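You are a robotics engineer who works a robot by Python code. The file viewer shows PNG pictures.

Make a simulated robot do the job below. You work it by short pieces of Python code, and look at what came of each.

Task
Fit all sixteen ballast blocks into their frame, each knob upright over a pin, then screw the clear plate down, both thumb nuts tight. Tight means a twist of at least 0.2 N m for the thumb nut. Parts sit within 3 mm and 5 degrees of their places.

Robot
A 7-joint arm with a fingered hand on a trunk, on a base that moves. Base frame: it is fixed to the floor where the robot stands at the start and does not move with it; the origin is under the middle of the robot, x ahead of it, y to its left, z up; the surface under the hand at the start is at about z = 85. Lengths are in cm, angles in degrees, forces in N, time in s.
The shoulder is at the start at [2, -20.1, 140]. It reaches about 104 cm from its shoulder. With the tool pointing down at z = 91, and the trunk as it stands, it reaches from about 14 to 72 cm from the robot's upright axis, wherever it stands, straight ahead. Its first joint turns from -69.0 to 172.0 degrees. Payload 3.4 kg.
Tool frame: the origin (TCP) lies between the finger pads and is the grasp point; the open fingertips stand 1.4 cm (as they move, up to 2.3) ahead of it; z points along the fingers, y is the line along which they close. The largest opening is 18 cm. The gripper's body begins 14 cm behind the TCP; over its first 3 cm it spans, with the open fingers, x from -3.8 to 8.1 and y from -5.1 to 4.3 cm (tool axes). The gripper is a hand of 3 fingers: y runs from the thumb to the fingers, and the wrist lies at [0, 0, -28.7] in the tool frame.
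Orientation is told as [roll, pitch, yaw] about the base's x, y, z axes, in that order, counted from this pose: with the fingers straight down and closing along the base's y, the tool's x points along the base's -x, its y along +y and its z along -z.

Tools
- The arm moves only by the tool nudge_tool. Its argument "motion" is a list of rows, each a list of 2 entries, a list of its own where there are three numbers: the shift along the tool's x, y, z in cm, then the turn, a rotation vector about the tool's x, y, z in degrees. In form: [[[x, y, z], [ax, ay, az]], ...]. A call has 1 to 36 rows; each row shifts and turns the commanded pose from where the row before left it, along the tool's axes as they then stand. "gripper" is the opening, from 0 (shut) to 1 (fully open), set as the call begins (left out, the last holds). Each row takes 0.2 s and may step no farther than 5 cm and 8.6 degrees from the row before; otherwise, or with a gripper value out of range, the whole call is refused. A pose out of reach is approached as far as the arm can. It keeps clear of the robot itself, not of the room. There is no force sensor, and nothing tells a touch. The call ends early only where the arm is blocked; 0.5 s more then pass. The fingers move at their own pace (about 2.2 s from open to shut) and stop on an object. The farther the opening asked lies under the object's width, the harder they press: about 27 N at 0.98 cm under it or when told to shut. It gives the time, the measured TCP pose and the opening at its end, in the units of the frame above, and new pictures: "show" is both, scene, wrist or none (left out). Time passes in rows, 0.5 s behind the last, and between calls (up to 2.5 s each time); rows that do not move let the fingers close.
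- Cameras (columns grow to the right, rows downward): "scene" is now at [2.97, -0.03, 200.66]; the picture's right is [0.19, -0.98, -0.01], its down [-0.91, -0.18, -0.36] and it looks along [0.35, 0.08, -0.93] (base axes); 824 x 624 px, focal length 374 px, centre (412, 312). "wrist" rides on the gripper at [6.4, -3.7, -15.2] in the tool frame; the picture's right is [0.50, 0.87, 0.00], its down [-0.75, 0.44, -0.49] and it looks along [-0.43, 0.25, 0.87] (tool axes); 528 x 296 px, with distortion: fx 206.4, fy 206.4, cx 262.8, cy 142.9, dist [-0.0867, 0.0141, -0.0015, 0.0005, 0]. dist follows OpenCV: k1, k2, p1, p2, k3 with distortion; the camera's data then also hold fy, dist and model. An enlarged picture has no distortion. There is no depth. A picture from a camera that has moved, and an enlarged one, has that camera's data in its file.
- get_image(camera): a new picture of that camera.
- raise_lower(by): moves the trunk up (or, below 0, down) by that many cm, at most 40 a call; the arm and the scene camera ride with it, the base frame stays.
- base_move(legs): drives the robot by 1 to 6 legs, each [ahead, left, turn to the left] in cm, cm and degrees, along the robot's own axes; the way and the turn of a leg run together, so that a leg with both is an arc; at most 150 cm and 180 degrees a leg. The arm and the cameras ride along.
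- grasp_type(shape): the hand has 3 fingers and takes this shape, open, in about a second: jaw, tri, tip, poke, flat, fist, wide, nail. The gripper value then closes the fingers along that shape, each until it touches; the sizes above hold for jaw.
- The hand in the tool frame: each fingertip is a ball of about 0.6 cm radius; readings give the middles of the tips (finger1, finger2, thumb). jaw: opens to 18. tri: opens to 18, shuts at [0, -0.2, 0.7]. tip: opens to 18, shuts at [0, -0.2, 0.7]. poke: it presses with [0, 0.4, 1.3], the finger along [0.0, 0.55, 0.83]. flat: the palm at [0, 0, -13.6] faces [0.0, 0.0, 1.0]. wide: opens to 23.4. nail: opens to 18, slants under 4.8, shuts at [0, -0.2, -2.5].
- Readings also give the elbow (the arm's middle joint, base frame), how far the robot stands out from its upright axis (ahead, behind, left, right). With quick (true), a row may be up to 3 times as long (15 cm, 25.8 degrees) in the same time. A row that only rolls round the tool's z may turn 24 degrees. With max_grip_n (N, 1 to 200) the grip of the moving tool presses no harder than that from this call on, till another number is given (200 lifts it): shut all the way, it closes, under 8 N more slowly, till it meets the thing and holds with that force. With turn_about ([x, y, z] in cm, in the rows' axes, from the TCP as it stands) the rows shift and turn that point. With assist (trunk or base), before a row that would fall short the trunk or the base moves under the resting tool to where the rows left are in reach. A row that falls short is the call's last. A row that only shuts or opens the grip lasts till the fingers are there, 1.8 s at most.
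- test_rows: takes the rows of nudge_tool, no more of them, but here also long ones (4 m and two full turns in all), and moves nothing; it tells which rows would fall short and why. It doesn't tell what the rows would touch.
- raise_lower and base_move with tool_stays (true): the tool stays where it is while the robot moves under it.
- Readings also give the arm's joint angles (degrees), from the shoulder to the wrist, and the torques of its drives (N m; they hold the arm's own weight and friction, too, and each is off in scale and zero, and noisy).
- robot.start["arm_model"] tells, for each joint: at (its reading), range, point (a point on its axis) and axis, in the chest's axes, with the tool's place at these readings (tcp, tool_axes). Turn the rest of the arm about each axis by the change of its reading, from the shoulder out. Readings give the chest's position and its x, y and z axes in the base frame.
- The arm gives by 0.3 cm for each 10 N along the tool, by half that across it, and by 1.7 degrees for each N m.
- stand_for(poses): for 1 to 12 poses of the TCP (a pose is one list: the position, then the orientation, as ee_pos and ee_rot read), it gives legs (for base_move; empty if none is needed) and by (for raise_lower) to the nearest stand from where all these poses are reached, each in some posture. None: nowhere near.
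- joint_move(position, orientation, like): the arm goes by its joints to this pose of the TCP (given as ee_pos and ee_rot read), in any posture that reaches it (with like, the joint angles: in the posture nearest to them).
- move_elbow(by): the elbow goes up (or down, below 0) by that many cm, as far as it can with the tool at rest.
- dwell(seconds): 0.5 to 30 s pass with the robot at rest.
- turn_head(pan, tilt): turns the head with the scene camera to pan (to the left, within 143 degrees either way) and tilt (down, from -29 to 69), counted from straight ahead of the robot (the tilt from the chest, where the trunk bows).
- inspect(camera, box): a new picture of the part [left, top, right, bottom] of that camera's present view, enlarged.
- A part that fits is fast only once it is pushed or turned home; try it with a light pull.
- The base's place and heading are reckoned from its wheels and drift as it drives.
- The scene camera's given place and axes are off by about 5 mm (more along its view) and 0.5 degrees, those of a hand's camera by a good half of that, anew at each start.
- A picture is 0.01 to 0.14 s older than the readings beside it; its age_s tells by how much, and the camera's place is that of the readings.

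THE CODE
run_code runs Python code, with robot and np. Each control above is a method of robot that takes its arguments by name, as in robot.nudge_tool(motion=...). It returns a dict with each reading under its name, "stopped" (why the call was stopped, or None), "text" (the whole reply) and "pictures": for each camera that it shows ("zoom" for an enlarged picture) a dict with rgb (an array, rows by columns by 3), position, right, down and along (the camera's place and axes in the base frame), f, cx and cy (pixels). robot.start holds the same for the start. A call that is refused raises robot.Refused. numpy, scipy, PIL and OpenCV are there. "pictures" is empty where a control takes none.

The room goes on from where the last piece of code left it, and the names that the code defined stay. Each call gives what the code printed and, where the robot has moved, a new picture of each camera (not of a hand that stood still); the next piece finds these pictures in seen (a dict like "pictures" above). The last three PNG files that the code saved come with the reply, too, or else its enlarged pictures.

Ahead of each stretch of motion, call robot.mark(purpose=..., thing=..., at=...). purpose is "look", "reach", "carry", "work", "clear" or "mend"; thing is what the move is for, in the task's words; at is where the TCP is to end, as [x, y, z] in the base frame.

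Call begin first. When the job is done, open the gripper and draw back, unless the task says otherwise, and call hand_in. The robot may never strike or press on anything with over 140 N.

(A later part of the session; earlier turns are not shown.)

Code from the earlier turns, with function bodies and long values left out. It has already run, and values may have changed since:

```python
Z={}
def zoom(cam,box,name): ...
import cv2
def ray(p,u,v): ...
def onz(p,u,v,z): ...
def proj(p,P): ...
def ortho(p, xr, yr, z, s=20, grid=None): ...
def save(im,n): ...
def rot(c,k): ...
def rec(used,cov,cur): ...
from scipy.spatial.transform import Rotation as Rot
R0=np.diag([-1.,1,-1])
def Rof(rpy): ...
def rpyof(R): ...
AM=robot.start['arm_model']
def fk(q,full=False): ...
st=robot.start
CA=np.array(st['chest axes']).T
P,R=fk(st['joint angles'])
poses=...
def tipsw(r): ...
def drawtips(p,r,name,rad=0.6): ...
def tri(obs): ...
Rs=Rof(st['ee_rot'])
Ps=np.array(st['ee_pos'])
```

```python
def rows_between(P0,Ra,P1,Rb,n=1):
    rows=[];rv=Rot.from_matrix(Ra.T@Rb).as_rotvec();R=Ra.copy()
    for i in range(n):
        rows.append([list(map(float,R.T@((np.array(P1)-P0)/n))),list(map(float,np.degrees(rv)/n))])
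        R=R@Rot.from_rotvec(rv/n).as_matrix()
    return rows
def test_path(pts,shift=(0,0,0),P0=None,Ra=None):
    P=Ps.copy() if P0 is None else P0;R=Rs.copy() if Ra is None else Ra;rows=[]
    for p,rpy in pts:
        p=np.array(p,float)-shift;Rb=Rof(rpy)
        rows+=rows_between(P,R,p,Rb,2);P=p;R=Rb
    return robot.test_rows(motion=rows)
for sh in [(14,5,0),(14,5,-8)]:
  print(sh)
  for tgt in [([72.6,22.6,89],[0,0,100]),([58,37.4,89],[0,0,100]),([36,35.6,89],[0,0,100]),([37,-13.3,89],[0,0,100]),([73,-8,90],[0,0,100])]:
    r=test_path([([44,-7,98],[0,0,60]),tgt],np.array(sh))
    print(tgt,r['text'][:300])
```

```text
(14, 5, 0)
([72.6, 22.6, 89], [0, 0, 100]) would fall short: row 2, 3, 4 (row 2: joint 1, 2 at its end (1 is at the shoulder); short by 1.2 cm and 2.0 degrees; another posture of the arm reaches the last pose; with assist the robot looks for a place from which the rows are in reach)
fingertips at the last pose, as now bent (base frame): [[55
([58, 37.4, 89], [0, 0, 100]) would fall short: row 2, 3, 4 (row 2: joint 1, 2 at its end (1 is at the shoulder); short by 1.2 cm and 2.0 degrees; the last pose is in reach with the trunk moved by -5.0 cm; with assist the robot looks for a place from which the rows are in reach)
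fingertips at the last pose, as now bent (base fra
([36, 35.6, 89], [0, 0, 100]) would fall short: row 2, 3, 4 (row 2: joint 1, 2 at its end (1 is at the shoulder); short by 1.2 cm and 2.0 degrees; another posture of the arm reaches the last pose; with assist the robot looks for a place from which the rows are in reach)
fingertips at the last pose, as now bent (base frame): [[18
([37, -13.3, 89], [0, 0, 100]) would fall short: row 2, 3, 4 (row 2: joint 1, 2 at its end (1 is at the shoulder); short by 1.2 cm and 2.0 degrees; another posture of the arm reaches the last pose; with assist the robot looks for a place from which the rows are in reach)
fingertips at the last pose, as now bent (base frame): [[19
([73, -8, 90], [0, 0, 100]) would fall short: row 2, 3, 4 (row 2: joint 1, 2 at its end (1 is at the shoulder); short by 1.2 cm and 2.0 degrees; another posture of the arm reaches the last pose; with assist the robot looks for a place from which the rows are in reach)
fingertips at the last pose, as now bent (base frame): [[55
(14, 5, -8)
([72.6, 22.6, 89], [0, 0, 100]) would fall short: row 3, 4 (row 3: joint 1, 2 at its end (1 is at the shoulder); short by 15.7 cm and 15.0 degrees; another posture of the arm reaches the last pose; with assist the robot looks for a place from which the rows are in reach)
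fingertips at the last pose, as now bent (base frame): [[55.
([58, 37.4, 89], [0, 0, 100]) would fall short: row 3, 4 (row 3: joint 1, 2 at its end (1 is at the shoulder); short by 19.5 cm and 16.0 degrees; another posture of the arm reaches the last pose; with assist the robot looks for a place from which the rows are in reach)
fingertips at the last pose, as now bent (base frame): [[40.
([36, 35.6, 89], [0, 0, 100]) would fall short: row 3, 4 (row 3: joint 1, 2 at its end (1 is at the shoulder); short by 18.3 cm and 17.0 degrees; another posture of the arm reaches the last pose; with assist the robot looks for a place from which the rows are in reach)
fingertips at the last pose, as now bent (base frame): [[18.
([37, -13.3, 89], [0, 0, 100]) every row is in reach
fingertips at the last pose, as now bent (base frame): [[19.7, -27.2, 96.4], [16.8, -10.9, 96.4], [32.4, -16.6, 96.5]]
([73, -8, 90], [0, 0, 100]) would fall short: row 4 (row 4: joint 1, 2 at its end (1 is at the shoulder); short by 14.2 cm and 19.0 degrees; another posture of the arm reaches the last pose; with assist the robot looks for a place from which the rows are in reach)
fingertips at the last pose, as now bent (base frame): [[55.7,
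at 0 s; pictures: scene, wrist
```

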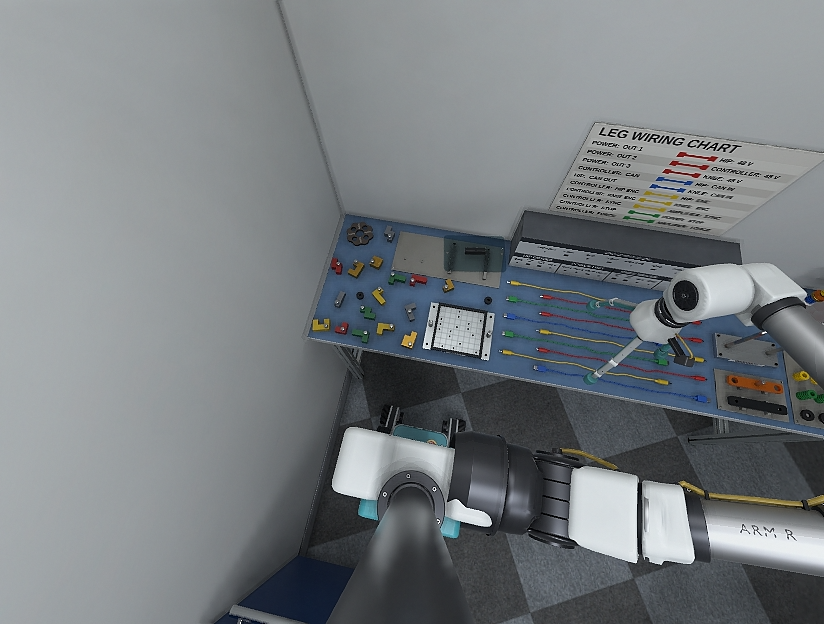

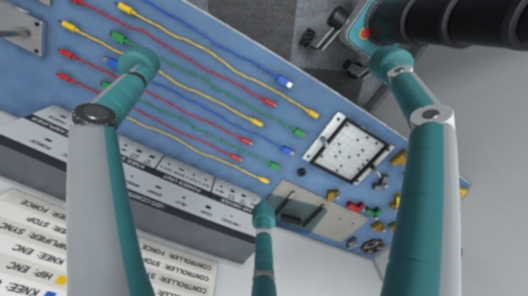

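```python
RNG=np.array(AM['range'])
AX=np.array(AM['axis']);AX/=np.linalg.norm(AX,axis=1)[:,None];PT=np.array(AM['point']);AT=np.array(AM['at'])
TA=np.array(AM['tool_axes']).T;u_,_,v_=np.linalg.svd(TA);TA=u_@v_;TC=np.array(AM['tcp'])
def rodr(a,t):
    K=np.array([[0,-a[2],a[1]],[a[2],0,-a[0]],[-a[1],a[0],0]]);return np.eye(3)+np.sin(t)*K+(1-np.cos(t))*K@K
def fk(q,full=False):
    R=np.eye(3);t=np.zeros(3);pts=[];axs=[]
    for i in range(7):
        pts.append(R@PT[i]+t);axs.append(R@AX[i])
        Ri=rodr(AX[i],np.radians(q[i]-AT[i]));t=R@(PT[i]-Ri@PT[i])+t;R=R@Ri
    return (R@TC+t,R@TA,np.array(pts),np.array(axs)) if full else (R@TC+t,R@TA)
def jac(q):
    P,R,pts,axs=fk(q,True)
    return P,R,np.vstack([np.cross(axs,P-pts).T,axs.T*30]),pts
def ik(P1,R1,q0,it=60,center=0.0):
    q=np.array(q0,float)
    for k in range(it):
        P,R,J,pts=jac(q)
        e=np.r_[P1-P,Rot.from_matrix(R1@R.T).as_rotvec()*30]
        n=np.linalg.norm(e)
        if n>10:e*=10/n
        Ji=J.T@np.linalg.inv(J@J.T+0.5*np.eye(6))
        dq=np.degrees(Ji@e)
        if center and k<it-10:
            m=np.minimum(q-RNG[:,0],RNG[:,1]-q);s=np.sign(RNG.mean(1)-q);g=s*np.exp(-m/12);g[6]=0
            dq+=center*(np.eye(7)-np.linalg.pinv(J)@J)@g
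        elif n<0.005:break
        q=q+dq;q[:6]=np.clip(q[:6],RNG[:6,0],RNG[:6,1])
    return q,n,pts
def Rz(a): return Rot.from_euler('z',a,degrees=True).as_matrix()
def tochest(P,R,stand):
    x,y,h,z=stand;M=Rz(h).T
    return M@(np.array(P,float)-[x,y,z]),M@R
T=[([72.6,22.6,88],[0,-8,0]),([58,37.4,88],[8,0,0]),([60,32,88],[0,0,0]),([36,35.6,88],[5,0,0]),([37,-13.3,88],[0,0,0]),([37,-2,88],[0,0,0]),([48,-13,88],[0,0,0]),([73,-8,90],[0,0,0])]
for stand in [(14,5,0,140),(14,5,0,125),(14,5,15,130),(12,3,25,130),(12,3,25,120),(14,10,0,125)]:
    print(stand)
    for P,rpy in T:
        Rt=Rof(rpy)@Rz(-100)
        q,n,pts=ik(*tochest(P,Rt,stand),[90,30,60,90,-60,70,0],it=120,center=25)
        print('  ',P,np.round(q),round(n,2),'elbow',np.round(Rz(stand[2])@pts[3]+[stand[0],stand[1],stand[3]]), 'marg',np.round(np.minimum(q-RNG[:,0],RNG[:,1]-q)[:6].min()))
```

```text
(14, 5, 0, 140)
   [72.6, 22.6, 88] [  69.   -6.  -91.   45. -113.   72.   45.] 0.0 elbow [ 51.  -7. 126.] marg 17.0
   [58, 37.4, 88] [  63.  -17.  -88.   48. -113.   72.   56.] 0.0 elbow [ 48.  -0. 124.] marg 6.0
   [60, 32, 88] [170. -23. 147. 144. 164. -50. 197.] 97.48 elbow [ 25.  -1. 175.] marg 0.0
   [36, 35.6, 88] [  55.  -15.  -95.   82. -125.   85.   89.] 0.0 elbow [ 45.  -1. 119.] marg 8.0
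   [37, -13.3, 88] [106. -23. 147. 135. -47. -39.  51.] 14.85 elbow [ 51.  -1. 148.] marg 0.0
   [37, -2, 88] [128. -23. 147. 144. -25. -29.  35.] 41.54 elbow [ 46.  -1. 161.] marg 0.0
   [48, -13, 88] [121.  -1. 147. 130. -34. -10.  22.] 30.4 elbow [ 50. -15. 158.] marg 0.0
   [73, -8, 90] [104. -23. 147.  92.  71.  38. -58.] 7.74 elbow [ 51.  -1. 147.] marg 0.0
(14, 5, 0, 125)
   [72.6, 22.6, 88] [ 86.  -2. -96.  57. -97.  79.  51.] 0.0 elbow [ 54.  -9. 122.] marg 21.0
   [58, 37.4, 88] [ 82. -14. -93.  60. -94.  77.  64.] 0.0 elbow [ 52.  -2. 120.] marg 9.0
   [60, 32, 88] [151. -23. 147. 144. 125.  49. -68.] 76.0 elbow [ 36.  -1. 155.] marg 0.0
   [36, 35.6, 88] [  79.  -18.  -94.   90. -102.   84.   99.] 0.0 elbow [ 51.   1. 118.] marg 5.0
   [37, -13.3, 88] [144.   0. 147. 144. -45. -10.  21.] 21.25 elbow [ 40. -16. 155.] marg 0.0
   [37, -2, 88] [165.  -7. 147. 144. -35.  -1.  26.] 43.09 elbow [ 28. -11. 162.] marg 0.0
   [48, -13, 88] [145.   5. 147. 142. -15.   3.  -3.] 24.89 elbow [ 40. -19. 155.] marg 0.0
   [73, -8, 90] [123. -23. 147. 100.  59.  47. -52.] 9.14 elbow [ 47.  -1. 143.] marg 0.0
(14, 5, 15, 130)
   [72.6, 22.6, 88] [122. -23. 147. 109.  81.  31. -38.] 34.59 elbow [ 48.   8. 147.] marg 0.0
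   [58, 37.4, 88] [132. -23. 147. 144. 143.  49. -65.] 71.48 elbow [ 45.   7. 152.] marg 0.0
   [60, 32, 88] [134. -23. 147. 144. 122.  40. -49.] 64.63 elbow [ 44.   7. 153.] marg 0.0
   [36, 35.6, 88] [170. -23. 147. 144. 123.  64. -84.] 83.03 elbow [ 27.   3. 165.] marg 0.0
   [37, -13.3, 88] [115. -20. 147. 144. -56. -46.  55.] 6.39 elbow [ 51.   7. 143.] marg 0.0
   [37, -2, 88] [142. -19. 147. 144. -49. -22.  57.] 32.88 elbow [ 42.   4. 157.] marg 0.0
   [48, -13, 88] [133.  16. 147. 140. -29.  -9.   9.] 13.14 elbow [ 51. -17. 153.] marg 0.0
   [73, -8, 90] [116. -21. 143. 109.  75.  44. -65.] 0.0 elbow [ 51.   7. 144.] marg 2.0
(12, 3, 25, 130)
   [72.6, 22.6, 88] [116. -23. 147.  97.  68.  34. -26.] 18.11 elbow [ 47.  13. 143.] marg 0.0
   [58, 37.4, 88] [127. -23. 147. 125. 106.  40. -41.] 48.96 elbow [ 44.  11. 150.] marg 0.0
   [60, 32, 88] [127. -23. 147. 115.  77.  36. -23.] 39.29 elbow [ 44.  11. 149.] marg 0.0
   [36, 35.6, 88] [146. -23. 147. 144. 144.  57. -76.] 74.69 elbow [ 37.   8. 158.] marg 0.0
   [37, -13.3, 88] [112. -14. 145. 144. -55. -49.  56.] 7.36 elbow [ 51.   8. 142.] marg 0.0
   [37, -2, 88] [135. -20. 147. 144. -52. -26.  70.] 26.42 elbow [ 42.   9. 154.] marg 0.0
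   [48, -13, 88] [133.  22. 147. 139. -32. -11.  14.] 6.92 elbow [ 53. -16. 152.] marg 0.0
   [73, -8, 90] [113. -15. 137. 111.  79.  46. -67.] 0.0 elbow [ 51.   9. 143.] marg 8.0
(12, 3, 25, 120)
   [72.6, 22.6, 88] [128. -23. 147. 100.  59.  41. -20.] 17.41 elbow [ 43.  11. 140.] marg 0.0
   [58, 37.4, 88] [142. -23. 147. 125.  88.  45. -30.] 44.59 elbow [ 38.   9. 147.] marg 0.0
   [60, 32, 88] [140. -23. 147. 115.  64.  45. -15.] 36.61 elbow [ 39.   9. 146.] marg 0.0
   [36, 35.6, 88] [170. -23. 147. 144. 104.  58. -53.] 64.16 elbow [ 24.   2. 155.] marg 0.0
   [37, -13.3, 88] [160.  12. 146. 144. -59.  -3.  38.] 18.02 elbow [ 40. -16. 154.] marg 0.0
   [37, -2, 88] [165.   3. 147. 144. -34.   3.  32.] 29.02 elbow [ 34. -12. 157.] marg 0.0
   [48, -13, 88] [156.  20. 147. 144. -28.   6.   6.] 1.32 elbow [ 43. -20. 152.] marg 0.0
   [73, -8, 90] [127. -13. 137. 113.  61.  48. -58.] 0.0 elbow [ 48.   6. 141.] marg 10.0
(14, 10, 0, 125)
   [72.6, 22.6, 88] [ 87.   5. -98.  65. -96.  77.  52.] 0.0 elbow [ 54. -10. 123.] marg 28.0
   [58, 37.4, 88] [ 83.  -7. -95.  70. -93.  76.  67.] 0.0 elbow [ 53.  -2. 120.] marg 16.0
   [60, 32, 88] [149. -23. 147. 144. 121.  47. -68.] 69.51 elbow [ 37.   4. 154.] marg 0.0
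   [36, 35.6, 88] [  82.  -12.  -97.  100. -100.   81.  102.] 0.0 elbow [ 52.   2. 120.] marg 11.0
   [37, -13.3, 88] [141.   9. 147. 144. -43. -10.  10.] 12.37 elbow [ 41. -17. 153.] marg 0.0
   [37, -2, 88] [154.  -5. 147. 144. -40.  -6.  26.] 33.3 elbow [ 35.  -7. 159.] marg 0.0
   [48, -13, 88] [144.  12. 147. 139. -11.   3. -17.] 18.37 elbow [ 40. -19. 154.] marg 0.0
   [73, -8, 90] [122. -23. 147.  99.  60.  47. -57.] 2.99 elbow [ 48.   4. 142.] marg 0.0
at 0 s; pictures: none, as the robot has not moved
```

```python
for stand in [(14,5,0,140),(14,7,0,128),(13,5,12,130),(11,4,20,130),(11,4,20,120)]:
    print(stand)
    for P,rpy in T:
        Rt=Rof(rpy)@Rz(-100)
        q,n,pts=ik(*tochest(P,Rt,stand),[80,10,-95,90,-100,80,60],it=120,center=15)
        print('  ',P,np.round(q),round(n,2),'elbow',np.round(Rz(stand[2])@pts[3]+[stand[0],stand[1],stand[3]]), 'marg',np.round(np.minimum(q-RNG[:,0],RNG[:,1]-q)[:6].min()))
print(onz(Z['z7'],360,205,6),onz(Z['z7'],584,225,6),onz(Z['z7'],366,170,6),onz(Z['z7'],305,103,0),onz(Z['z7'],318,92,0))
zoom("scene",[325,335,425,440],"z12")
```

```text
(14, 5, 0, 140)
   [72.6, 22.6, 88] [  69.   -6.  -92.   45. -112.   71.   46.] 0.0 elbow [ 51.  -7. 127.] marg 17.0
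   [58, 37.4, 88] [  63.  -17.  -88.   48. -112.   72.   56.] 0.0 elbow [ 48.  -0. 124.] marg 6.0
   [60, 32, 88] [  65.  -16.  -91.   47. -112.   78.   55.] 0.0 elbow [ 49.  -1. 125.] marg 7.0
   [36, 35.6, 88] [  55.  -15.  -95.   82. -125.   85.   89.] 0.0 elbow [ 45.  -1. 119.] marg 8.0
   [37, -13.3, 88] [  60.   62. -101.  132. -127.   73.   67.] 0.0 elbow [ 34. -47. 129.] marg 12.0
   [37, -2, 88] [  67.   37. -109.  127. -125.   77.   87.] 0.0 elbow [ 45. -35. 127.] marg 17.0
   [48, -13, 88] [  66.   56.  -99.  116. -116.   70.   55.] 0.0 elbow [ 38. -44. 130.] marg 28.0
   [73, -8, 90] [ 74.  31. -96.  68. -97.  71.  29.] 0.0 elbow [ 49. -32. 130.] marg 44.0
(14, 7, 0, 128)
   [72.6, 22.6, 88] [  83.    0.  -97.   59. -100.   77.   51.] 0.0 elbow [ 54.  -9. 123.] marg 23.0
   [58, 37.4, 88] [ 78. -11. -93.  63. -98.  76.  64.] 0.0 elbow [ 52.  -2. 121.] marg 12.0
   [60, 32, 88] [ 82. -10. -97.  62. -95.  81.  62.] 0.0 elbow [ 53.  -2. 122.] marg 13.0
   [36, 35.6, 88] [  75.  -15.  -96.   93. -106.   84.   99.] 0.0 elbow [ 51.   1. 118.] marg 8.0
   [37, -13.3, 88] [  78.   71. -101.  143. -111.   79.   64.] 0.0 elbow [ 31. -48. 124.] marg 1.0
   [37, -2, 88] [  86.   41. -109.  139. -109.   78.   90.] 0.0 elbow [ 47. -35. 125.] marg 5.0
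   [48, -13, 88] [  82.   64. -100.  125. -103.   78.   53.] 0.0 elbow [ 35. -45. 125.] marg 19.0
   [73, -8, 90] [  87.   37. -101.   76.  -89.   78.   30.] 0.0 elbow [ 48. -33. 126.] marg 37.0
(13, 5, 12, 130)
   [72.6, 22.6, 88] [  82.   11.  -98.   63. -100.   75.   56.] 0.0 elbow [ 57. -10. 125.] marg 34.0
   [58, 37.4, 88] [ 78.  -1. -94.  64. -97.  73.  69.] 0.0 elbow [ 55.  -2. 122.] marg 22.0
   [60, 32, 88] [ 81.   0. -98.  64. -94.  78.  67.] 0.0 elbow [ 55.  -3. 124.] marg 23.0
   [36, 35.6, 88] [  76.   -7.  -97.   92. -106.   80.  103.] 0.0 elbow [ 53.   2. 121.] marg 16.0
   [37, -13.3, 88] [  68.   79.  -98.  144. -117.   77.   72.] 1.4 elbow [ 36. -48. 126.] marg 0.0
   [37, -2, 88] [  81.   48. -109.  141. -114.   79.   98.] 0.0 elbow [ 51. -34. 125.] marg 3.0
   [48, -13, 88] [  75.   74.  -97.  129. -107.   76.   59.] 0.0 elbow [ 39. -46. 126.] marg 15.0
   [73, -8, 90] [ 84.  50. -98.  82. -92.  77.  35.] 0.0 elbow [ 51. -35. 127.] marg 38.0
(11, 4, 20, 130)
   [72.6, 22.6, 88] [ 83.  20. -98.  65. -99.  74.  57.] 0.0 elbow [ 57. -10. 125.] marg 41.0
   [58, 37.4, 88] [ 79.   6. -95.  65. -96.  72.  70.] 0.0 elbow [ 55.  -2. 123.] marg 29.0
   [60, 32, 88] [ 82.   8. -99.  65. -92.  77.  68.] 0.0 elbow [ 56.  -3. 125.] marg 31.0
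   [36, 35.6, 88] [  80.   -0.  -99.   92. -103.   77.  105.] 0.0 elbow [ 54.   3. 123.] marg 23.0
   [37, -13.3, 88] [  64.   85.  -95.  144. -117.   75.   75.] 2.11 elbow [ 38. -47. 127.] marg 0.0
   [37, -2, 88] [  79.   55. -107.  141. -114.   79.   99.] 0.0 elbow [ 52. -33. 125.] marg 3.0
   [48, -13, 88] [  71.   82.  -94.  129. -107.   74.   60.] 0.0 elbow [ 40. -46. 127.] marg 15.0
   [73, -8, 90] [ 83.  58. -97.  83. -92.  77.  35.] 0.0 elbow [ 51. -35. 127.] marg 38.0
(11, 4, 20, 120)
   [72.6, 22.6, 88] [  94.   21. -101.   68.  -90.   79.   58.] 0.0 elbow [ 58. -11. 122.] marg 36.0
   [58, 37.4, 88] [ 90.   7. -97.  69. -86.  76.  71.] 0.0 elbow [ 56.  -2. 120.] marg 30.0
   [60, 32, 88] [  94.    9. -102.   69.  -82.   80.   69.] 0.0 elbow [ 56.  -3. 122.] marg 32.0
   [36, 35.6, 88] [ 94.  -1. -99.  96. -89.  76. 106.] 0.0 elbow [ 54.   3. 122.] marg 22.0
   [37, -13.3, 88] [ 78.  92. -87. 144. -98.  85.  70.] 6.59 elbow [ 34. -49. 120.] marg 0.0
   [37, -2, 88] [  97.   56. -106.  144.  -96.   81.  100.] 1.9 elbow [ 52. -34. 123.] marg 0.0
   [48, -13, 88] [ 85.  85. -92. 134. -94.  85.  58.] 0.0 elbow [ 38. -47. 120.] marg 10.0
   [73, -8, 90] [  97.   60. -102.   86.  -86.   84.   36.] 0.0 elbow [ 51. -36. 122.] marg 31.0
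[17.25846067 20.37728648  6.        ] [ 21.9758692  -22.65449259   6.        ] [23.94526233 20.71143829  6.        ] [35.38693197 36.77764628  0.        ] [38.13707183 34.68344327  0.        ]
z12 (624, 824, 3) {'position': array([ 2.9700e+00, -3.0000e-02,  2.0066e+02]), 'right': array([ 0.1942, -0.9809, -0.0058]), 'down': array([-0.9148, -0.179 , -0.3621]), 'along': array([ 0.3542,  0.0757, -0.9321]), 'f': 2220.6, 'cx': 631.9, 'cy': -136.7, 'age_s': 0.041}
at 0 s; pictures: z12.png
```

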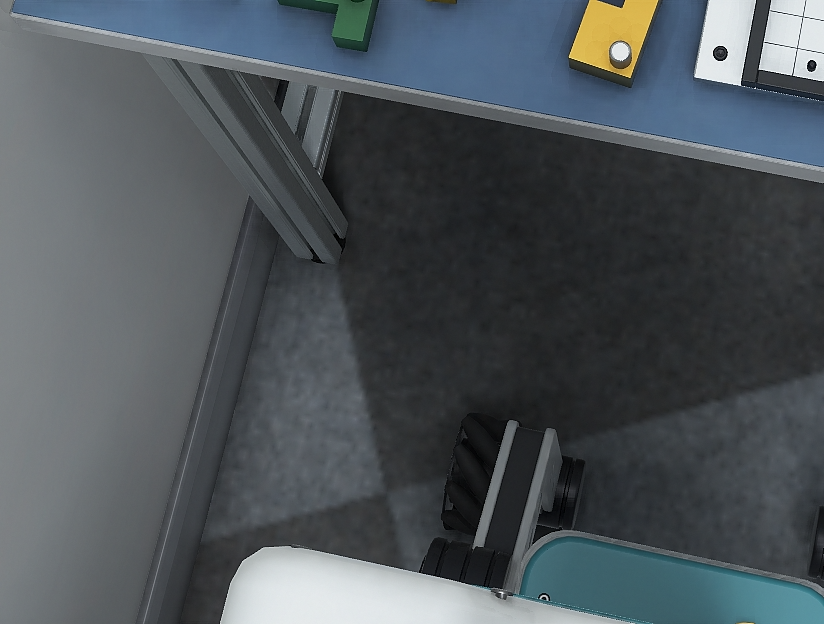

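```python
for stand in [(12,9,0,140),(12,8,5,140)]:
    print(stand)
    for P,rpy in T:
        Rt=Rof(rpy)@Rz(-100)
        q,n,pts=ik(*tochest(P,Rt,stand),[70,10,-95,90,-110,80,60],it=120,center=15)
        print('  ',P,np.round(q),round(n,2),'elbow',np.round(Rz(stand[2])@pts[3]+[stand[0],stand[1],stand[3]]), 'marg',np.round(np.minimum(q-RNG[:,0],RNG[:,1]-q)[:6].min()))
print(rpyof(Rof([0,0,0])@Rz(-100)))
# can the arm pass from the start posture into that family along a plain path?
for via in [[([50,-32,110],[0,0,20]),([48,-7,100],[0,0,60])],[([58,-28,115],[0,0,20]),([50,-7,100],[0,0,60])],[([45,-38,100],[0,0,20]),([48,-7,98],[0,0,60])]]:
    r=test_path(via+[([58,37.4,89],[8,0,100])],np.array([12,9,0]))
    print(r['text'][:250])
print({k:v for k,v in r.items() if k not in('text','pictures')})
```

```text
(12, 9, 0, 140)
   [72.6, 22.6, 88] [  70.   -2.  -92.   47. -110.   70.   43.] 0.0 elbow [ 50.  -6. 127.] marg 21.0
   [58, 37.4, 88] [  65.  -11.  -90.   53. -109.   71.   55.] 0.0 elbow [ 47.   0. 124.] marg 12.0
   [60, 32, 88] [  67.  -10.  -93.   52. -109.   77.   54.] 0.0 elbow [ 48.  -1. 126.] marg 13.0
   [36, 35.6, 88] [  59.   -9.  -97.   88. -122.   82.   90.] 0.0 elbow [ 46.  -1. 120.] marg 14.0
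   [37, -13.3, 88] [  58.   68.  -98.  129. -124.   69.   57.] 0.0 elbow [ 28. -45. 131.] marg 15.0
   [37, -2, 88] [  65.   46. -105.  127. -125.   75.   78.] 0.0 elbow [ 40. -36. 128.] marg 17.0
   [48, -13, 88] [  65.   61.  -96.  112. -113.   69.   47.] 0.0 elbow [ 33. -42. 131.] marg 32.0
   [73, -8, 90] [ 73.  33. -94.  63. -97.  72.  22.] 0.0 elbow [ 46. -29. 130.] marg 43.0
(12, 8, 5, 140)
   [72.6, 22.6, 88] [  71.    3.  -93.   50. -109.   70.   46.] 0.0 elbow [ 52.  -7. 127.] marg 26.0
   [58, 37.4, 88] [  66.   -7.  -91.   55. -108.   70.   58.] 0.0 elbow [ 49.  -0. 125.] marg 16.0
   [60, 32, 88] [  69.   -6.  -94.   54. -106.   76.   57.] 0.0 elbow [ 50.  -1. 126.] marg 17.0
   [36, 35.6, 88] [  61.   -7.  -98.   87. -120.   80.   93.] 0.0 elbow [ 47.  -0. 121.] marg 16.0
   [37, -13.3, 88] [  55.   71.  -97.  131. -126.   69.   62.] 0.0 elbow [ 31. -45. 131.] marg 13.0
   [37, -2, 88] [  64.   49. -105.  129. -126.   75.   82.] 0.0 elbow [ 42. -36. 127.] marg 15.0
   [48, -13, 88] [  63.   65.  -96.  115. -114.   68.   50.] 0.0 elbow [ 35. -43. 131.] marg 29.0
   [73, -8, 90] [ 73.  39. -94.  68. -97.  71.  25.] 0.0 elbow [ 48. -30. 131.] marg 44.0
[  0.   0. 100.]
would fall short: row 5, 6 (row 5: joint 1, 2 at its end (1 is at the shoulder); short by 19.8 cm and 17.0 degrees; another posture of the arm reaches the last pose; with assist the robot looks for a place from which the rows are in reach)
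fingertips
would fall short: row 5, 6 (row 5: joint 1, 2 at its end (1 is at the shoulder); short by 19.9 cm and 17.0 degrees; another posture of the arm reaches the last pose; with assist the robot looks for a place from which the rows are in reach)
fingertips
would fall short: row 6 (row 6: joint 2 at its end (1 is at the shoulder); short by 0.6 cm and 0.0 degrees; another posture of the arm reaches the last pose; with assist the robot looks for a place from which the rows are in reach)
fingertips at the 
{'stopped': None, 'would fall short': 'row 6 (row 6: joint 2 at its end (1 is at the shoulder); short by 0.6 cm and 0.0 degrees; another posture of the arm reaches the last pose; with assist the robot looks for a place from which the rows are in reach)', 'fingertips at the last pose, as now bent (base frame)': [[42.7, 19.4, 89.1], [39.8, 35.8, 89.1], [55.3, 30.1, 87.1]]}
at 0 s; pictures: scene, wrist
```

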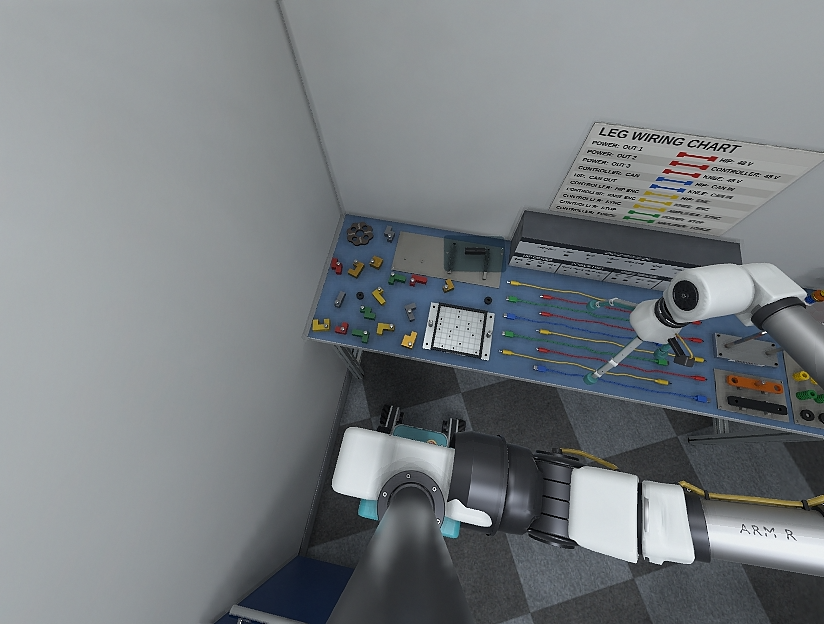

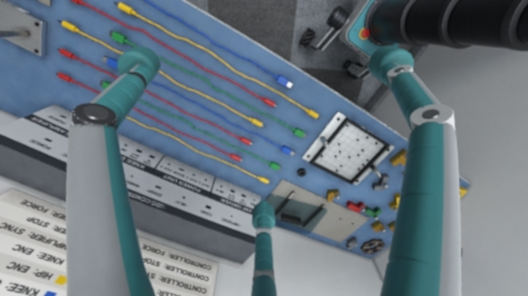

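```python
LOG=[]
def show(r):
    print({k:r[k] for k in ['time_s','ee_pos','ee_rot','opening','joint angles','stopped'] if k in r})
robot.mark(purpose="reach",thing="ballast blocks and their frame",at=[49.3,-28.3,119.1])
r=robot.base_move(legs=[[11.5,8.3,4]])
LOG.append(r);print(r['text'])
```

```text
time_s: 2.2
ee_pos: [49.18, -27.45, 119.15]
ee_rot: [0.1, 0.1, 4.2]
opening: 17.97
shape: jaw
fingertips: [[8.28, 4.81, 0.7], [-8.33, 4.84, 0.74], [-0.02, -9.66, 0.64]]
joint angles: [1.7, 120.2, -9.6, 118.1, -65.7, 70.3, 110.8]
joint torques: [8.63, 14.71, 7.46, -3.93, 0.79, 0.07, 0.05]
elbow: [19.69, -44.49, 159.35]
trunk travel left (down, up): [-50.6, 3.7]
robot x, y, heading: [11.16, 8.72, 4.2]
stands out: [44.4, 28.5, 27.1, 62.7]
chest position: [11.55, 7.93, 139.93]
chest axes: [[0.9974, 0.0725, -0.0023], [-0.0725, 0.9974, 0.0055], [0.0027, -0.0053, 1.0]]
head pan, tilt: [11.2, 68.8]
at 2 s; pictures: scene, wrist
```

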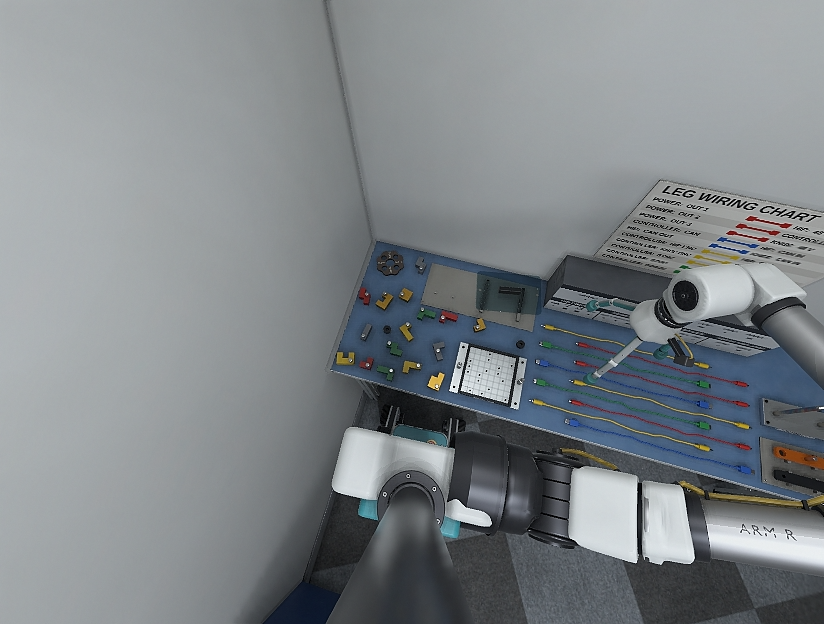

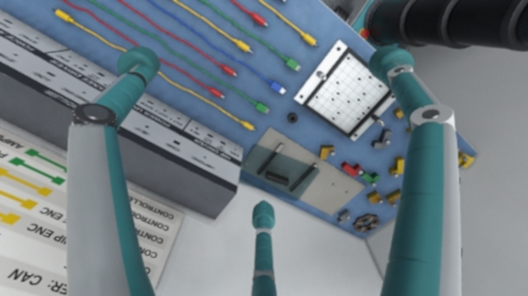

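```python
import pickle
st1=r
def zq(cam,box,name):
    p=robot.inspect(camera=cam,box=[float(b) for b in box])["pictures"]["zoom"];Z[name]=p;return p
def zat(cam,P,name,w=137,h=104,base=None):
    uv=proj(base,P);return zq(cam,[round(uv[0]-w/2),round(uv[1]-h/2),round(uv[0]-w/2)+w,round(uv[1]-h/2)+h],name)
S1=r['pictures']['scene'];W1=r['pictures']['wrist']
print({a:b for a,b in S1.items() if a!='rgb'})
zat("scene",[44,-7,86],"b_frame",base=S1)
zat("scene",[43,23,86],"b_near",base=S1)
zat("scene",[64,24,86],"b_far",base=S1)
zat("scene",[66,-4,86],"b_plate",base=S1)
zat("wrist",[44,-7,86],"b_wframe",w=176,h=99,base=W1)
zat("wrist",[70,-7,86],"b_wplate",w=132,h=74,base=W1)
save(Z['b_frame']['rgb'],'b_frame');save(Z['b_wframe']['rgb'],'b_wframe');save(Z['b_wplate']['rgb'],'b_wplate')
```

```text
Traceback (most recent call last):
  File "code14", line 8, in <module>
    S1=r['pictures']['scene'];W1=r['pictures']['wrist']
                                 ~~~~~~~~~~~~~^^^^^^^^^
KeyError: 'wrist'
at 2 s; pictures: none, as the robot has not moved
```

```python
S1=r['pictures']['scene'];W1=robot.get_image(camera='wrist')['pictures']['wrist']
print({a:b for a,b in S1.items() if a!='rgb'})
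zat("scene",[44,-7,86],"b_frame",base=S1)
zat("scene",[43,23,86],"b_near",base=S1)
zat("scene",[64,24,86],"b_far",base=S1)
zat("scene",[66,-4,86],"b_plate",base=S1)
zat("wrist",[44,-7,86],"b_wframe",w=176,h=99,base=W1)
zat("wrist",[70,-7,86],"b_wplate",w=132,h=74,base=W1)
save(Z['b_frame']['rgb'],'b_frame');save(Z['b_wframe']['rgb'],'b_wframe');save(Z['b_wplate']['rgb'],'b_wplate')
```

```text
{'position': array([ 14.21,   8.94, 200.67]), 'right': array([ 0.2648, -0.9643, -0.0057]), 'down': array([-0.8994, -0.2449, -0.3621]), 'along': array([ 0.3478,  0.101 , -0.9321]), 'f': 373.7, 'cx': 412.0, 'cy': 312.0, 'age_s': 0.037}
at 2 s; pictures: b_frame.png, b_wframe.png, b_wplate.png
```

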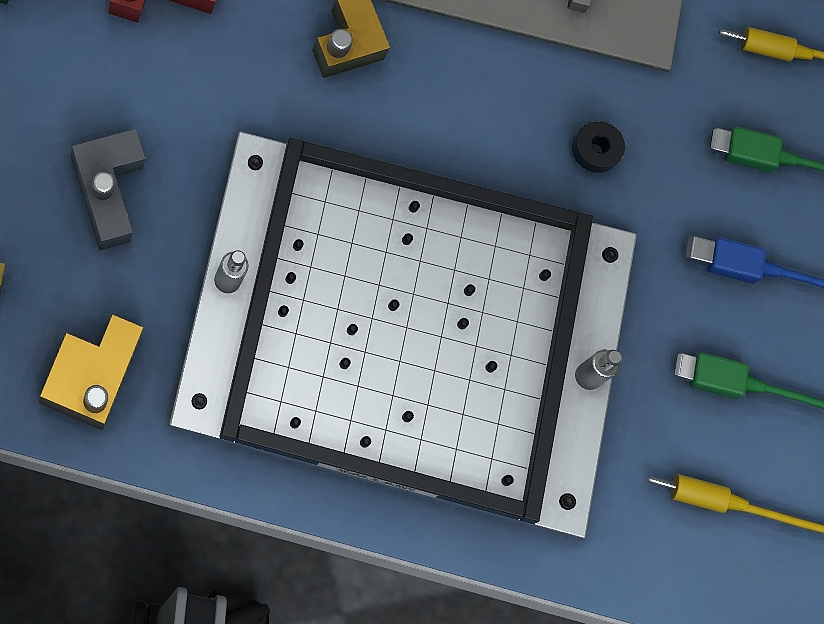

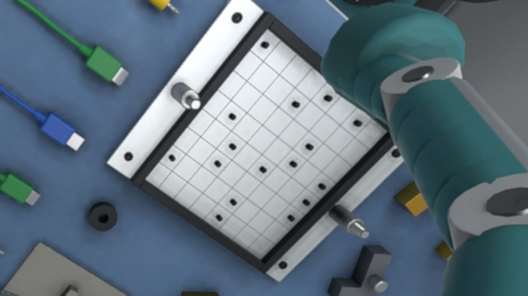

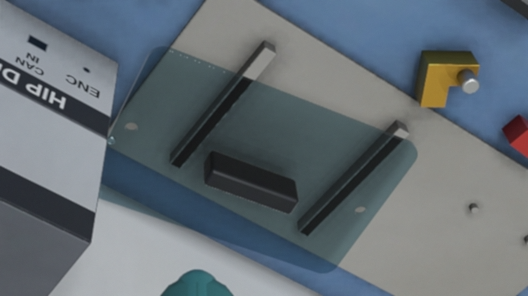

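```python
def stand_of(r): return (r['chest position'][0],r['chest position'][1],r['robot x, y, heading'][2],r['chest position'][2])
SD=stand_of(st1)
def fromchest(P,stand): return Rz(stand[2])@P+[stand[0],stand[1],stand[3]]
q0=np.array(st1['joint angles'])
q1,n,_=ik(*tochest([45,-5,101],Rof([0,0,90]),SD),[65,55,-100,110,-115,75,60],it=120,center=15)
print(np.round(q1),n)
for t in np.linspace(0,1,9):
    P,R,pts,_=fk(q0+(q1-q0)*t,True);print(np.round(fromchest(P,SD)),np.round(rpyof(Rz(SD[2])@R)),np.round(fromchest(pts[3],SD)))
```

```text
[  85.   56. -102.  128. -102.   79.   77.] 3.943881946496496e-06
[ 49. -27. 120.] [-0. -0.  4.] [ 20. -44. 159.]
[ 47. -28. 116.] [ 4. -0.  7.] [ 18. -47. 154.]
[ 46. -26. 112.] [ 8. -1. 12.] [ 17. -49. 149.]
[ 45. -22. 109.] [12. -2. 21.] [ 18. -50. 143.]
[ 45. -18. 106.] [14. -4. 32.] [ 22. -49. 139.]
[ 45. -13. 104.] [13. -6. 45.] [ 26. -48. 136.]
[ 44.  -9. 103.] [10. -7. 59.] [ 31. -46. 134.]
[ 44.  -6. 102.] [ 5. -5. 75.] [ 36. -43. 135.]
[ 45.  -5. 101.] [-0.  0. 90.] [ 41. -40. 137.]
at 2 s; pictures: none, as the robot has not moved
```

```python
robot.mark(purpose="reach",thing="first ballast block, passing over the frame",at=[45,-5,100])
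r=robot.joint_move(position=[45,-5,100],orientation=[0,0,90],like=[74,55,-100,122,-112,75,72])
LOG.append(r);print(r['text']);st2=r
W2=robot.get_image(camera='wrist')['pictures']['wrist']
print({a:b for a,b in W2.items() if a!='rgb'})
zat("wrist",[44,-7,86],"c_w",w=300,h=168,base=W2);save(Z['c_w']['rgb'],'c_w')
```

```text
time_s: 6.3
ee_pos: [45.06, -4.99, 99.81]
ee_rot: [0.0, -0.1, 89.6]
opening: 17.97
shape: jaw
fingertips: [[8.28, 4.81, 0.7], [-8.33, 4.84, 0.74], [-0.02, -9.66, 0.64]]
joint angles: [76.4, 56.0, -93.5, 127.7, -105.4, 83.2, 77.4]
joint torques: [15.34, 1.67, 8.15, 2.62, 0.85, 0.04, 0.09]
elbow: [40.35, -39.5, 134.15]
trunk travel left (down, up): [-50.6, 3.7]
robot x, y, heading: [11.17, 8.69, 4.2]
stands out: [43.7, 28.5, 27.1, 57.7]
chest position: [11.65, 8.04, 139.85]
chest axes: [[0.9974, 0.0726, -0.0032], [-0.0725, 0.9974, 0.0044], [0.0036, -0.0042, 1.0]]
head pan, tilt: [11.2, 68.8]
{'position': array([ 48.72, -11.3 , 115.17]), 'right': array([-0.8679, -0.4967,  0.    ]), 'down': array([-0.432 ,  0.7549,  0.4936]), 'along': array([-0.2452,  0.4284, -0.8698]), 'f': 206.4, 'cx': 262.8, 'cy': 142.9, 'fy': 206.4, 'dist': array([-0.0867,  0.0141, -0.0015,  0.0005,  0.    ]), 'model': 'radial', 'age_s': 0.05}
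Traceback (most recent call last):
  File "code17", line 7, in <module>
    zat("wrist",[44,-7,86],"c_w",w=300,h=168,base=W2);save(Z['c_w']['rgb'],'c_w')
    ~~~^^^^^^^^^^^^^^^^^^^^^^^^^^^^^^^^^^^^^^^^^^^^^^
  File "code14", line 7, in zat
    uv=proj(base,P);return zq(cam,[round(uv[0]-w/2),round(uv[1]-h/2),round(uv[0]-w/2)+w,round(uv[1]-h/2)+h],name)
                           ~~^^^^^^^^^^^^^^^^^^^^^^^^^^^^^^^^^^^^^^^^^^^^^^^^^^^^^^^^^^^^^^^^^^^^^^^^^^^^^^^^^^^^
  File "code14", line 5, in zq
    p=robot.inspect(camera=cam,box=[float(b) for b in box])["pictures"]["zoom"];Z[name]=p;return p
      ~~~~~~~~~~~~~^^^^^^^^^^^^^^^^^^^^^^^^^^^^^^^^^^^^^^^^
Refused: -7.0 is not a number from 0 to 296
at 6 s; pictures: scene, wrist
```

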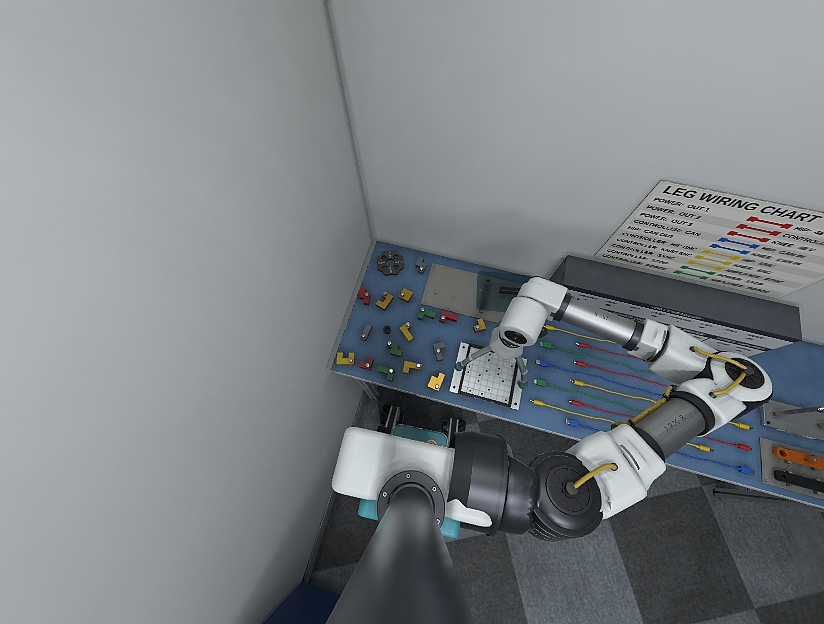

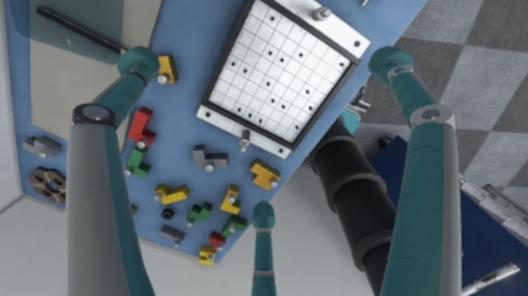

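```python
from scipy.optimize import least_squares
from scipy.ndimage import map_coordinates, gaussian_filter
SIZE={'scene':(824,624),'wrist':(528,296)}
def zbox(cam,u,v,k):
    W,H=SIZE[cam];w=W/k;h=H/k
    l=float(np.clip(u-w/2,0,W-w));t=float(np.clip(v-h/2,0,H-h))
    return robot.inspect(camera=cam,box=[l,t,l+w,t+h])["pictures"]["zoom"]
def T_(R,t):
    M=np.eye(4);M[:3,:3]=R;M[:3,3]=t;return M
def Tv(x): return T_(Rot.from_rotvec(np.radians(x[3:6])).as_matrix(),x[:3])
def vT(M): return np.r_[M[:3,3],np.degrees(Rot.from_matrix(M[:3,:3]).as_rotvec())]
inv=np.linalg.inv
def camT(p):
    R=np.stack([p['right'],p['down'],p['along']],1).astype(float);u,_,v=np.linalg.svd(R);return T_(u@v,p['position'])
def app(M,P): return np.asarray(P,float)@M[:3,:3].T+M[:3,3]
def pj(p,Pc): return np.stack([p['cx']-.5+p['f']*Pc[...,0]/Pc[...,2],p['cy']-.5+p['f']*Pc[...,1]/Pc[...,2]],-1)
def gray(p):
    if '_g' not in p: p['_g']=gaussian_filter(p['rgb'].astype(float).mean(2),0.7)
    return p['_g']
PITCH=1.8
def cellXY(r,c): return np.array([(3.5-r)*PITCH,(3.5-c)*PITCH])
GP=[];GD=[]
for i in range(1,8):
    for j in range(8):
        for o in (-0.5,-0.17,0.17,0.5):
            GP.append([(4-i)*PITCH,(3.5-j)*PITCH+o,0]);GD.append([0,1,0])
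            GP.append([(3.5-j)*PITCH+o,(4-i)*PITCH,0]);GD.append([1,0,0])
GP=np.array(GP);GD=np.array(GD,float)
def grid_meas(p,Tcf,rng_cm):
    # Tcf: frame -> camera. returns (points, measured uv, normals)
    Pc=app(Tcf,GP);uv=pj(p,Pc);t=pj(p,app(Tcf,GP+0.05*GD))-uv;t/=np.linalg.norm(t,axis=1)[:,None];n=np.c_[-t[:,1],t[:,0]]
    H,W=p['rgb'].shape[:2];sc=p['f']/np.median(Pc[:,2]);L=int(max(5,rng_cm*sc+4))
    ok=(uv[:,0]>L+2)&(uv[:,0]<W-L-3)&(uv[:,1]>L+2)&(uv[:,1]<H-L-3)&(Pc[:,2]>1)
    idx=np.where(ok)[0]
    if len(idx)==0: return np.zeros((0,3)),np.zeros((0,2)),np.zeros((0,2))
    s=np.arange(-L,L+.01,0.5);g=gray(p);prof=0
    for a in np.linspace(-0.12,0.12,5)*sc:
        X=uv[idx,None]+s[None,:,None]*n[idx,None]+a*t[idx,None];prof=prof+map_coordinates(g,[X[...,1],X[...,0]],order=1,mode='nearest')/5
    out=[]
    for k,i in enumerate(idx):
        pr=prof[k];m=np.argmin(pr[6:-6])+6;a=pr[m-6];b=pr[m+6];dip=(a+b)/2-pr[m]
        if min(a,b)<120 or dip<7 or abs(a-b)>0.8*dip+2 or pr[m]<70 or pr.min()<pr[m]-1: continue
        w=np.clip(np.linspace(a,b,13)-pr[m-6:m+7]-0.25*dip,0,None);c=(w*s[m-6:m+7]).sum()/w.sum()
        out.append((i,uv[i]+c*n[i]))
    ii=np.array([o[0] for o in out],int)
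    return GP[ii],np.array([o[1] for o in out]).reshape(-1,2),n[ii]
def grid_fit(ps,Tcf,rngs=(0.7,0.3,0.15,0.12),verbose=True):
    for rg in rngs:
        M=[grid_meas(p,Tcf,rg) for p in ps]
        def res(x):
            T=Tcf@Tv(x);return np.concatenate([((pj(p,app(T,m[0]))-m[1])*m[2]).sum(1) for p,m in zip(ps,M)])
        s=least_squares(res,np.zeros(6),loss='cauchy',f_scale=1.0 if rg>0.2 else 0.3);Tcf=Tcf@Tv(s.x)
    if verbose: print('n',len(s.fun),'rms px',np.round(np.sqrt(np.median(s.fun**2))*1.48,3))
    return Tcf,M
def init_from(p,uvs,cells):
    obj=np.array([[*cellXY(*c),0.2] for c in cells]);K=np.array([[p['f'],0,p['cx']-.5],[0,p['f'],p['cy']-.5],[0,0,1]])
    ok,rv,tv=cv2.solvePnP(obj,np.array(uvs,float),K,None,flags=cv2.SOLVEPNP_SQPNP);return T_(cv2.Rodrigues(rv)[0],tv.ravel())
cells=[(0,3),(1,7),(2,0),(7,1),(7,7)]
Ta,_=grid_fit([Z['z1']],init_from(Z['z1'],[(408,185),(555,248),(283,235),(289,423),(524,467)],cells))
Tb,_=grid_fit([Z['b_frame']],init_from(Z['b_frame'],[(414,206),(545,275),(298,245),(295,422),(508,480)],cells))
print(vT(camT(Z['z1'])@Ta));print(vT(camT(Z['b_frame'])@Tb))
Z['c_w']=zbox('wrist',285,75,2.0);save(Z['c_w']['rgb'],'c_w')
Z['c_t']=[zbox('wrist',u,v,4) for u,v in [(270,37),(300,80),(260,110)]];save(Z['c_t'][1]['rgb'],'c_t')
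```

```text
n 448 rms px 0.097
n 448 rms px 0.021
[ 4.31000470e+01 -6.90671295e+00  8.63277174e+01 -3.53126143e-01
  1.17848172e-01 -4.60987042e-02]
[ 4.31042669e+01 -6.89549392e+00  8.64135579e+01 -3.49728582e-01
  4.99747434e-02 -9.33592449e-02]
at 6 s; pictures: c_w.png, c_t.png
```

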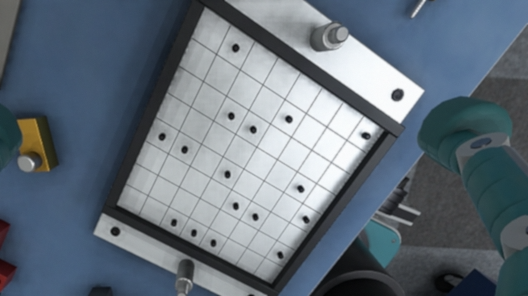

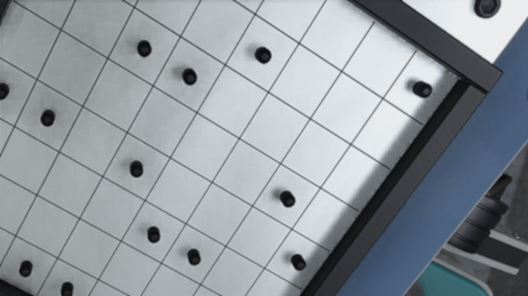

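```python
np.set_printoptions(precision=3,suppress=True,linewidth=160)
cells=[(0,3),(1,7),(2,0),(7,1),(7,7)]
Tc0=init_from(Z['c_w'],[(162,136),(235,47),(174,222),(281,254),(366,135)],cells)
Tc,_=grid_fit([Z['c_w']],Tc0);print(vT(camT(Z['c_w'])@Tc))
Tc,_=grid_fit(Z['c_t'],Tc,(0.2,0.12));print(vT(camT(Z['c_w'])@Tc))
for p in Z['c_t']:
    T1,_=grid_fit([p],Tc,(0.12,));print(vT(camT(p)@T1))
Tw=inv(camT(Z['b_wframe']))@camT(Z['c_w'])@Tc
Tw,_=grid_fit([Z['b_wframe']],Tw,(0.7,0.5,0.3,0.2));print(vT(camT(Z['b_wframe'])@Tw))
Z['c_s']=zbox('scene',490,360,6);save(Z['c_s']['rgb'],'c_s')
Tsc,_=grid_fit([Z['c_s']],inv(camT(Z['c_s']))@camT(Z['b_frame'])@Tb);print(vT(camT(Z['c_s'])@Tsc))
def toolT(r): return T_(Rof(r['ee_rot']),r['ee_pos'])
for rr,p in [(st,st['pictures']['wrist']),(st1,W1),(st2,W2)]:
    M=inv(toolT(rr))@camT(p);print(M[:3,3],M[:3,:3].T.ravel())
```

```text
n 442 rms px 0.03
[43.718 -6.578 86.135 -0.421 -0.039  0.299]
n 730 rms px 0.053
[43.725 -6.579 86.152 -0.32  -0.022  0.294]
n 173 rms px 0.022
[43.726 -6.58  86.135 -0.475 -0.051  0.298]
n 308 rms px 0.022
[43.723 -6.579 86.145 -0.407 -0.04   0.299]
n 249 rms px 0.016
[43.725 -6.577 86.155 -0.384 -0.047  0.294]
n 383 rms px 0.03
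[43.277 -6.263 86.318  0.04   0.312  0.236]
n 415 rms px 0.021
[43.098 -6.884 86.407 -0.364  0.059 -0.093]
[  6.433  -3.572 -15.475] [ 0.499  0.867 -0.001 -0.754  0.434 -0.494 -0.427  0.247  0.87 ]
[  6.432  -3.634 -15.395] [ 0.499  0.866 -0.    -0.754  0.434 -0.493 -0.427  0.247  0.87 ]
[  6.257  -3.704 -15.371] [ 0.503  0.864 -0.001 -0.753  0.437 -0.492 -0.425  0.248  0.87 ]
at 6 s; pictures: c_s.png
```

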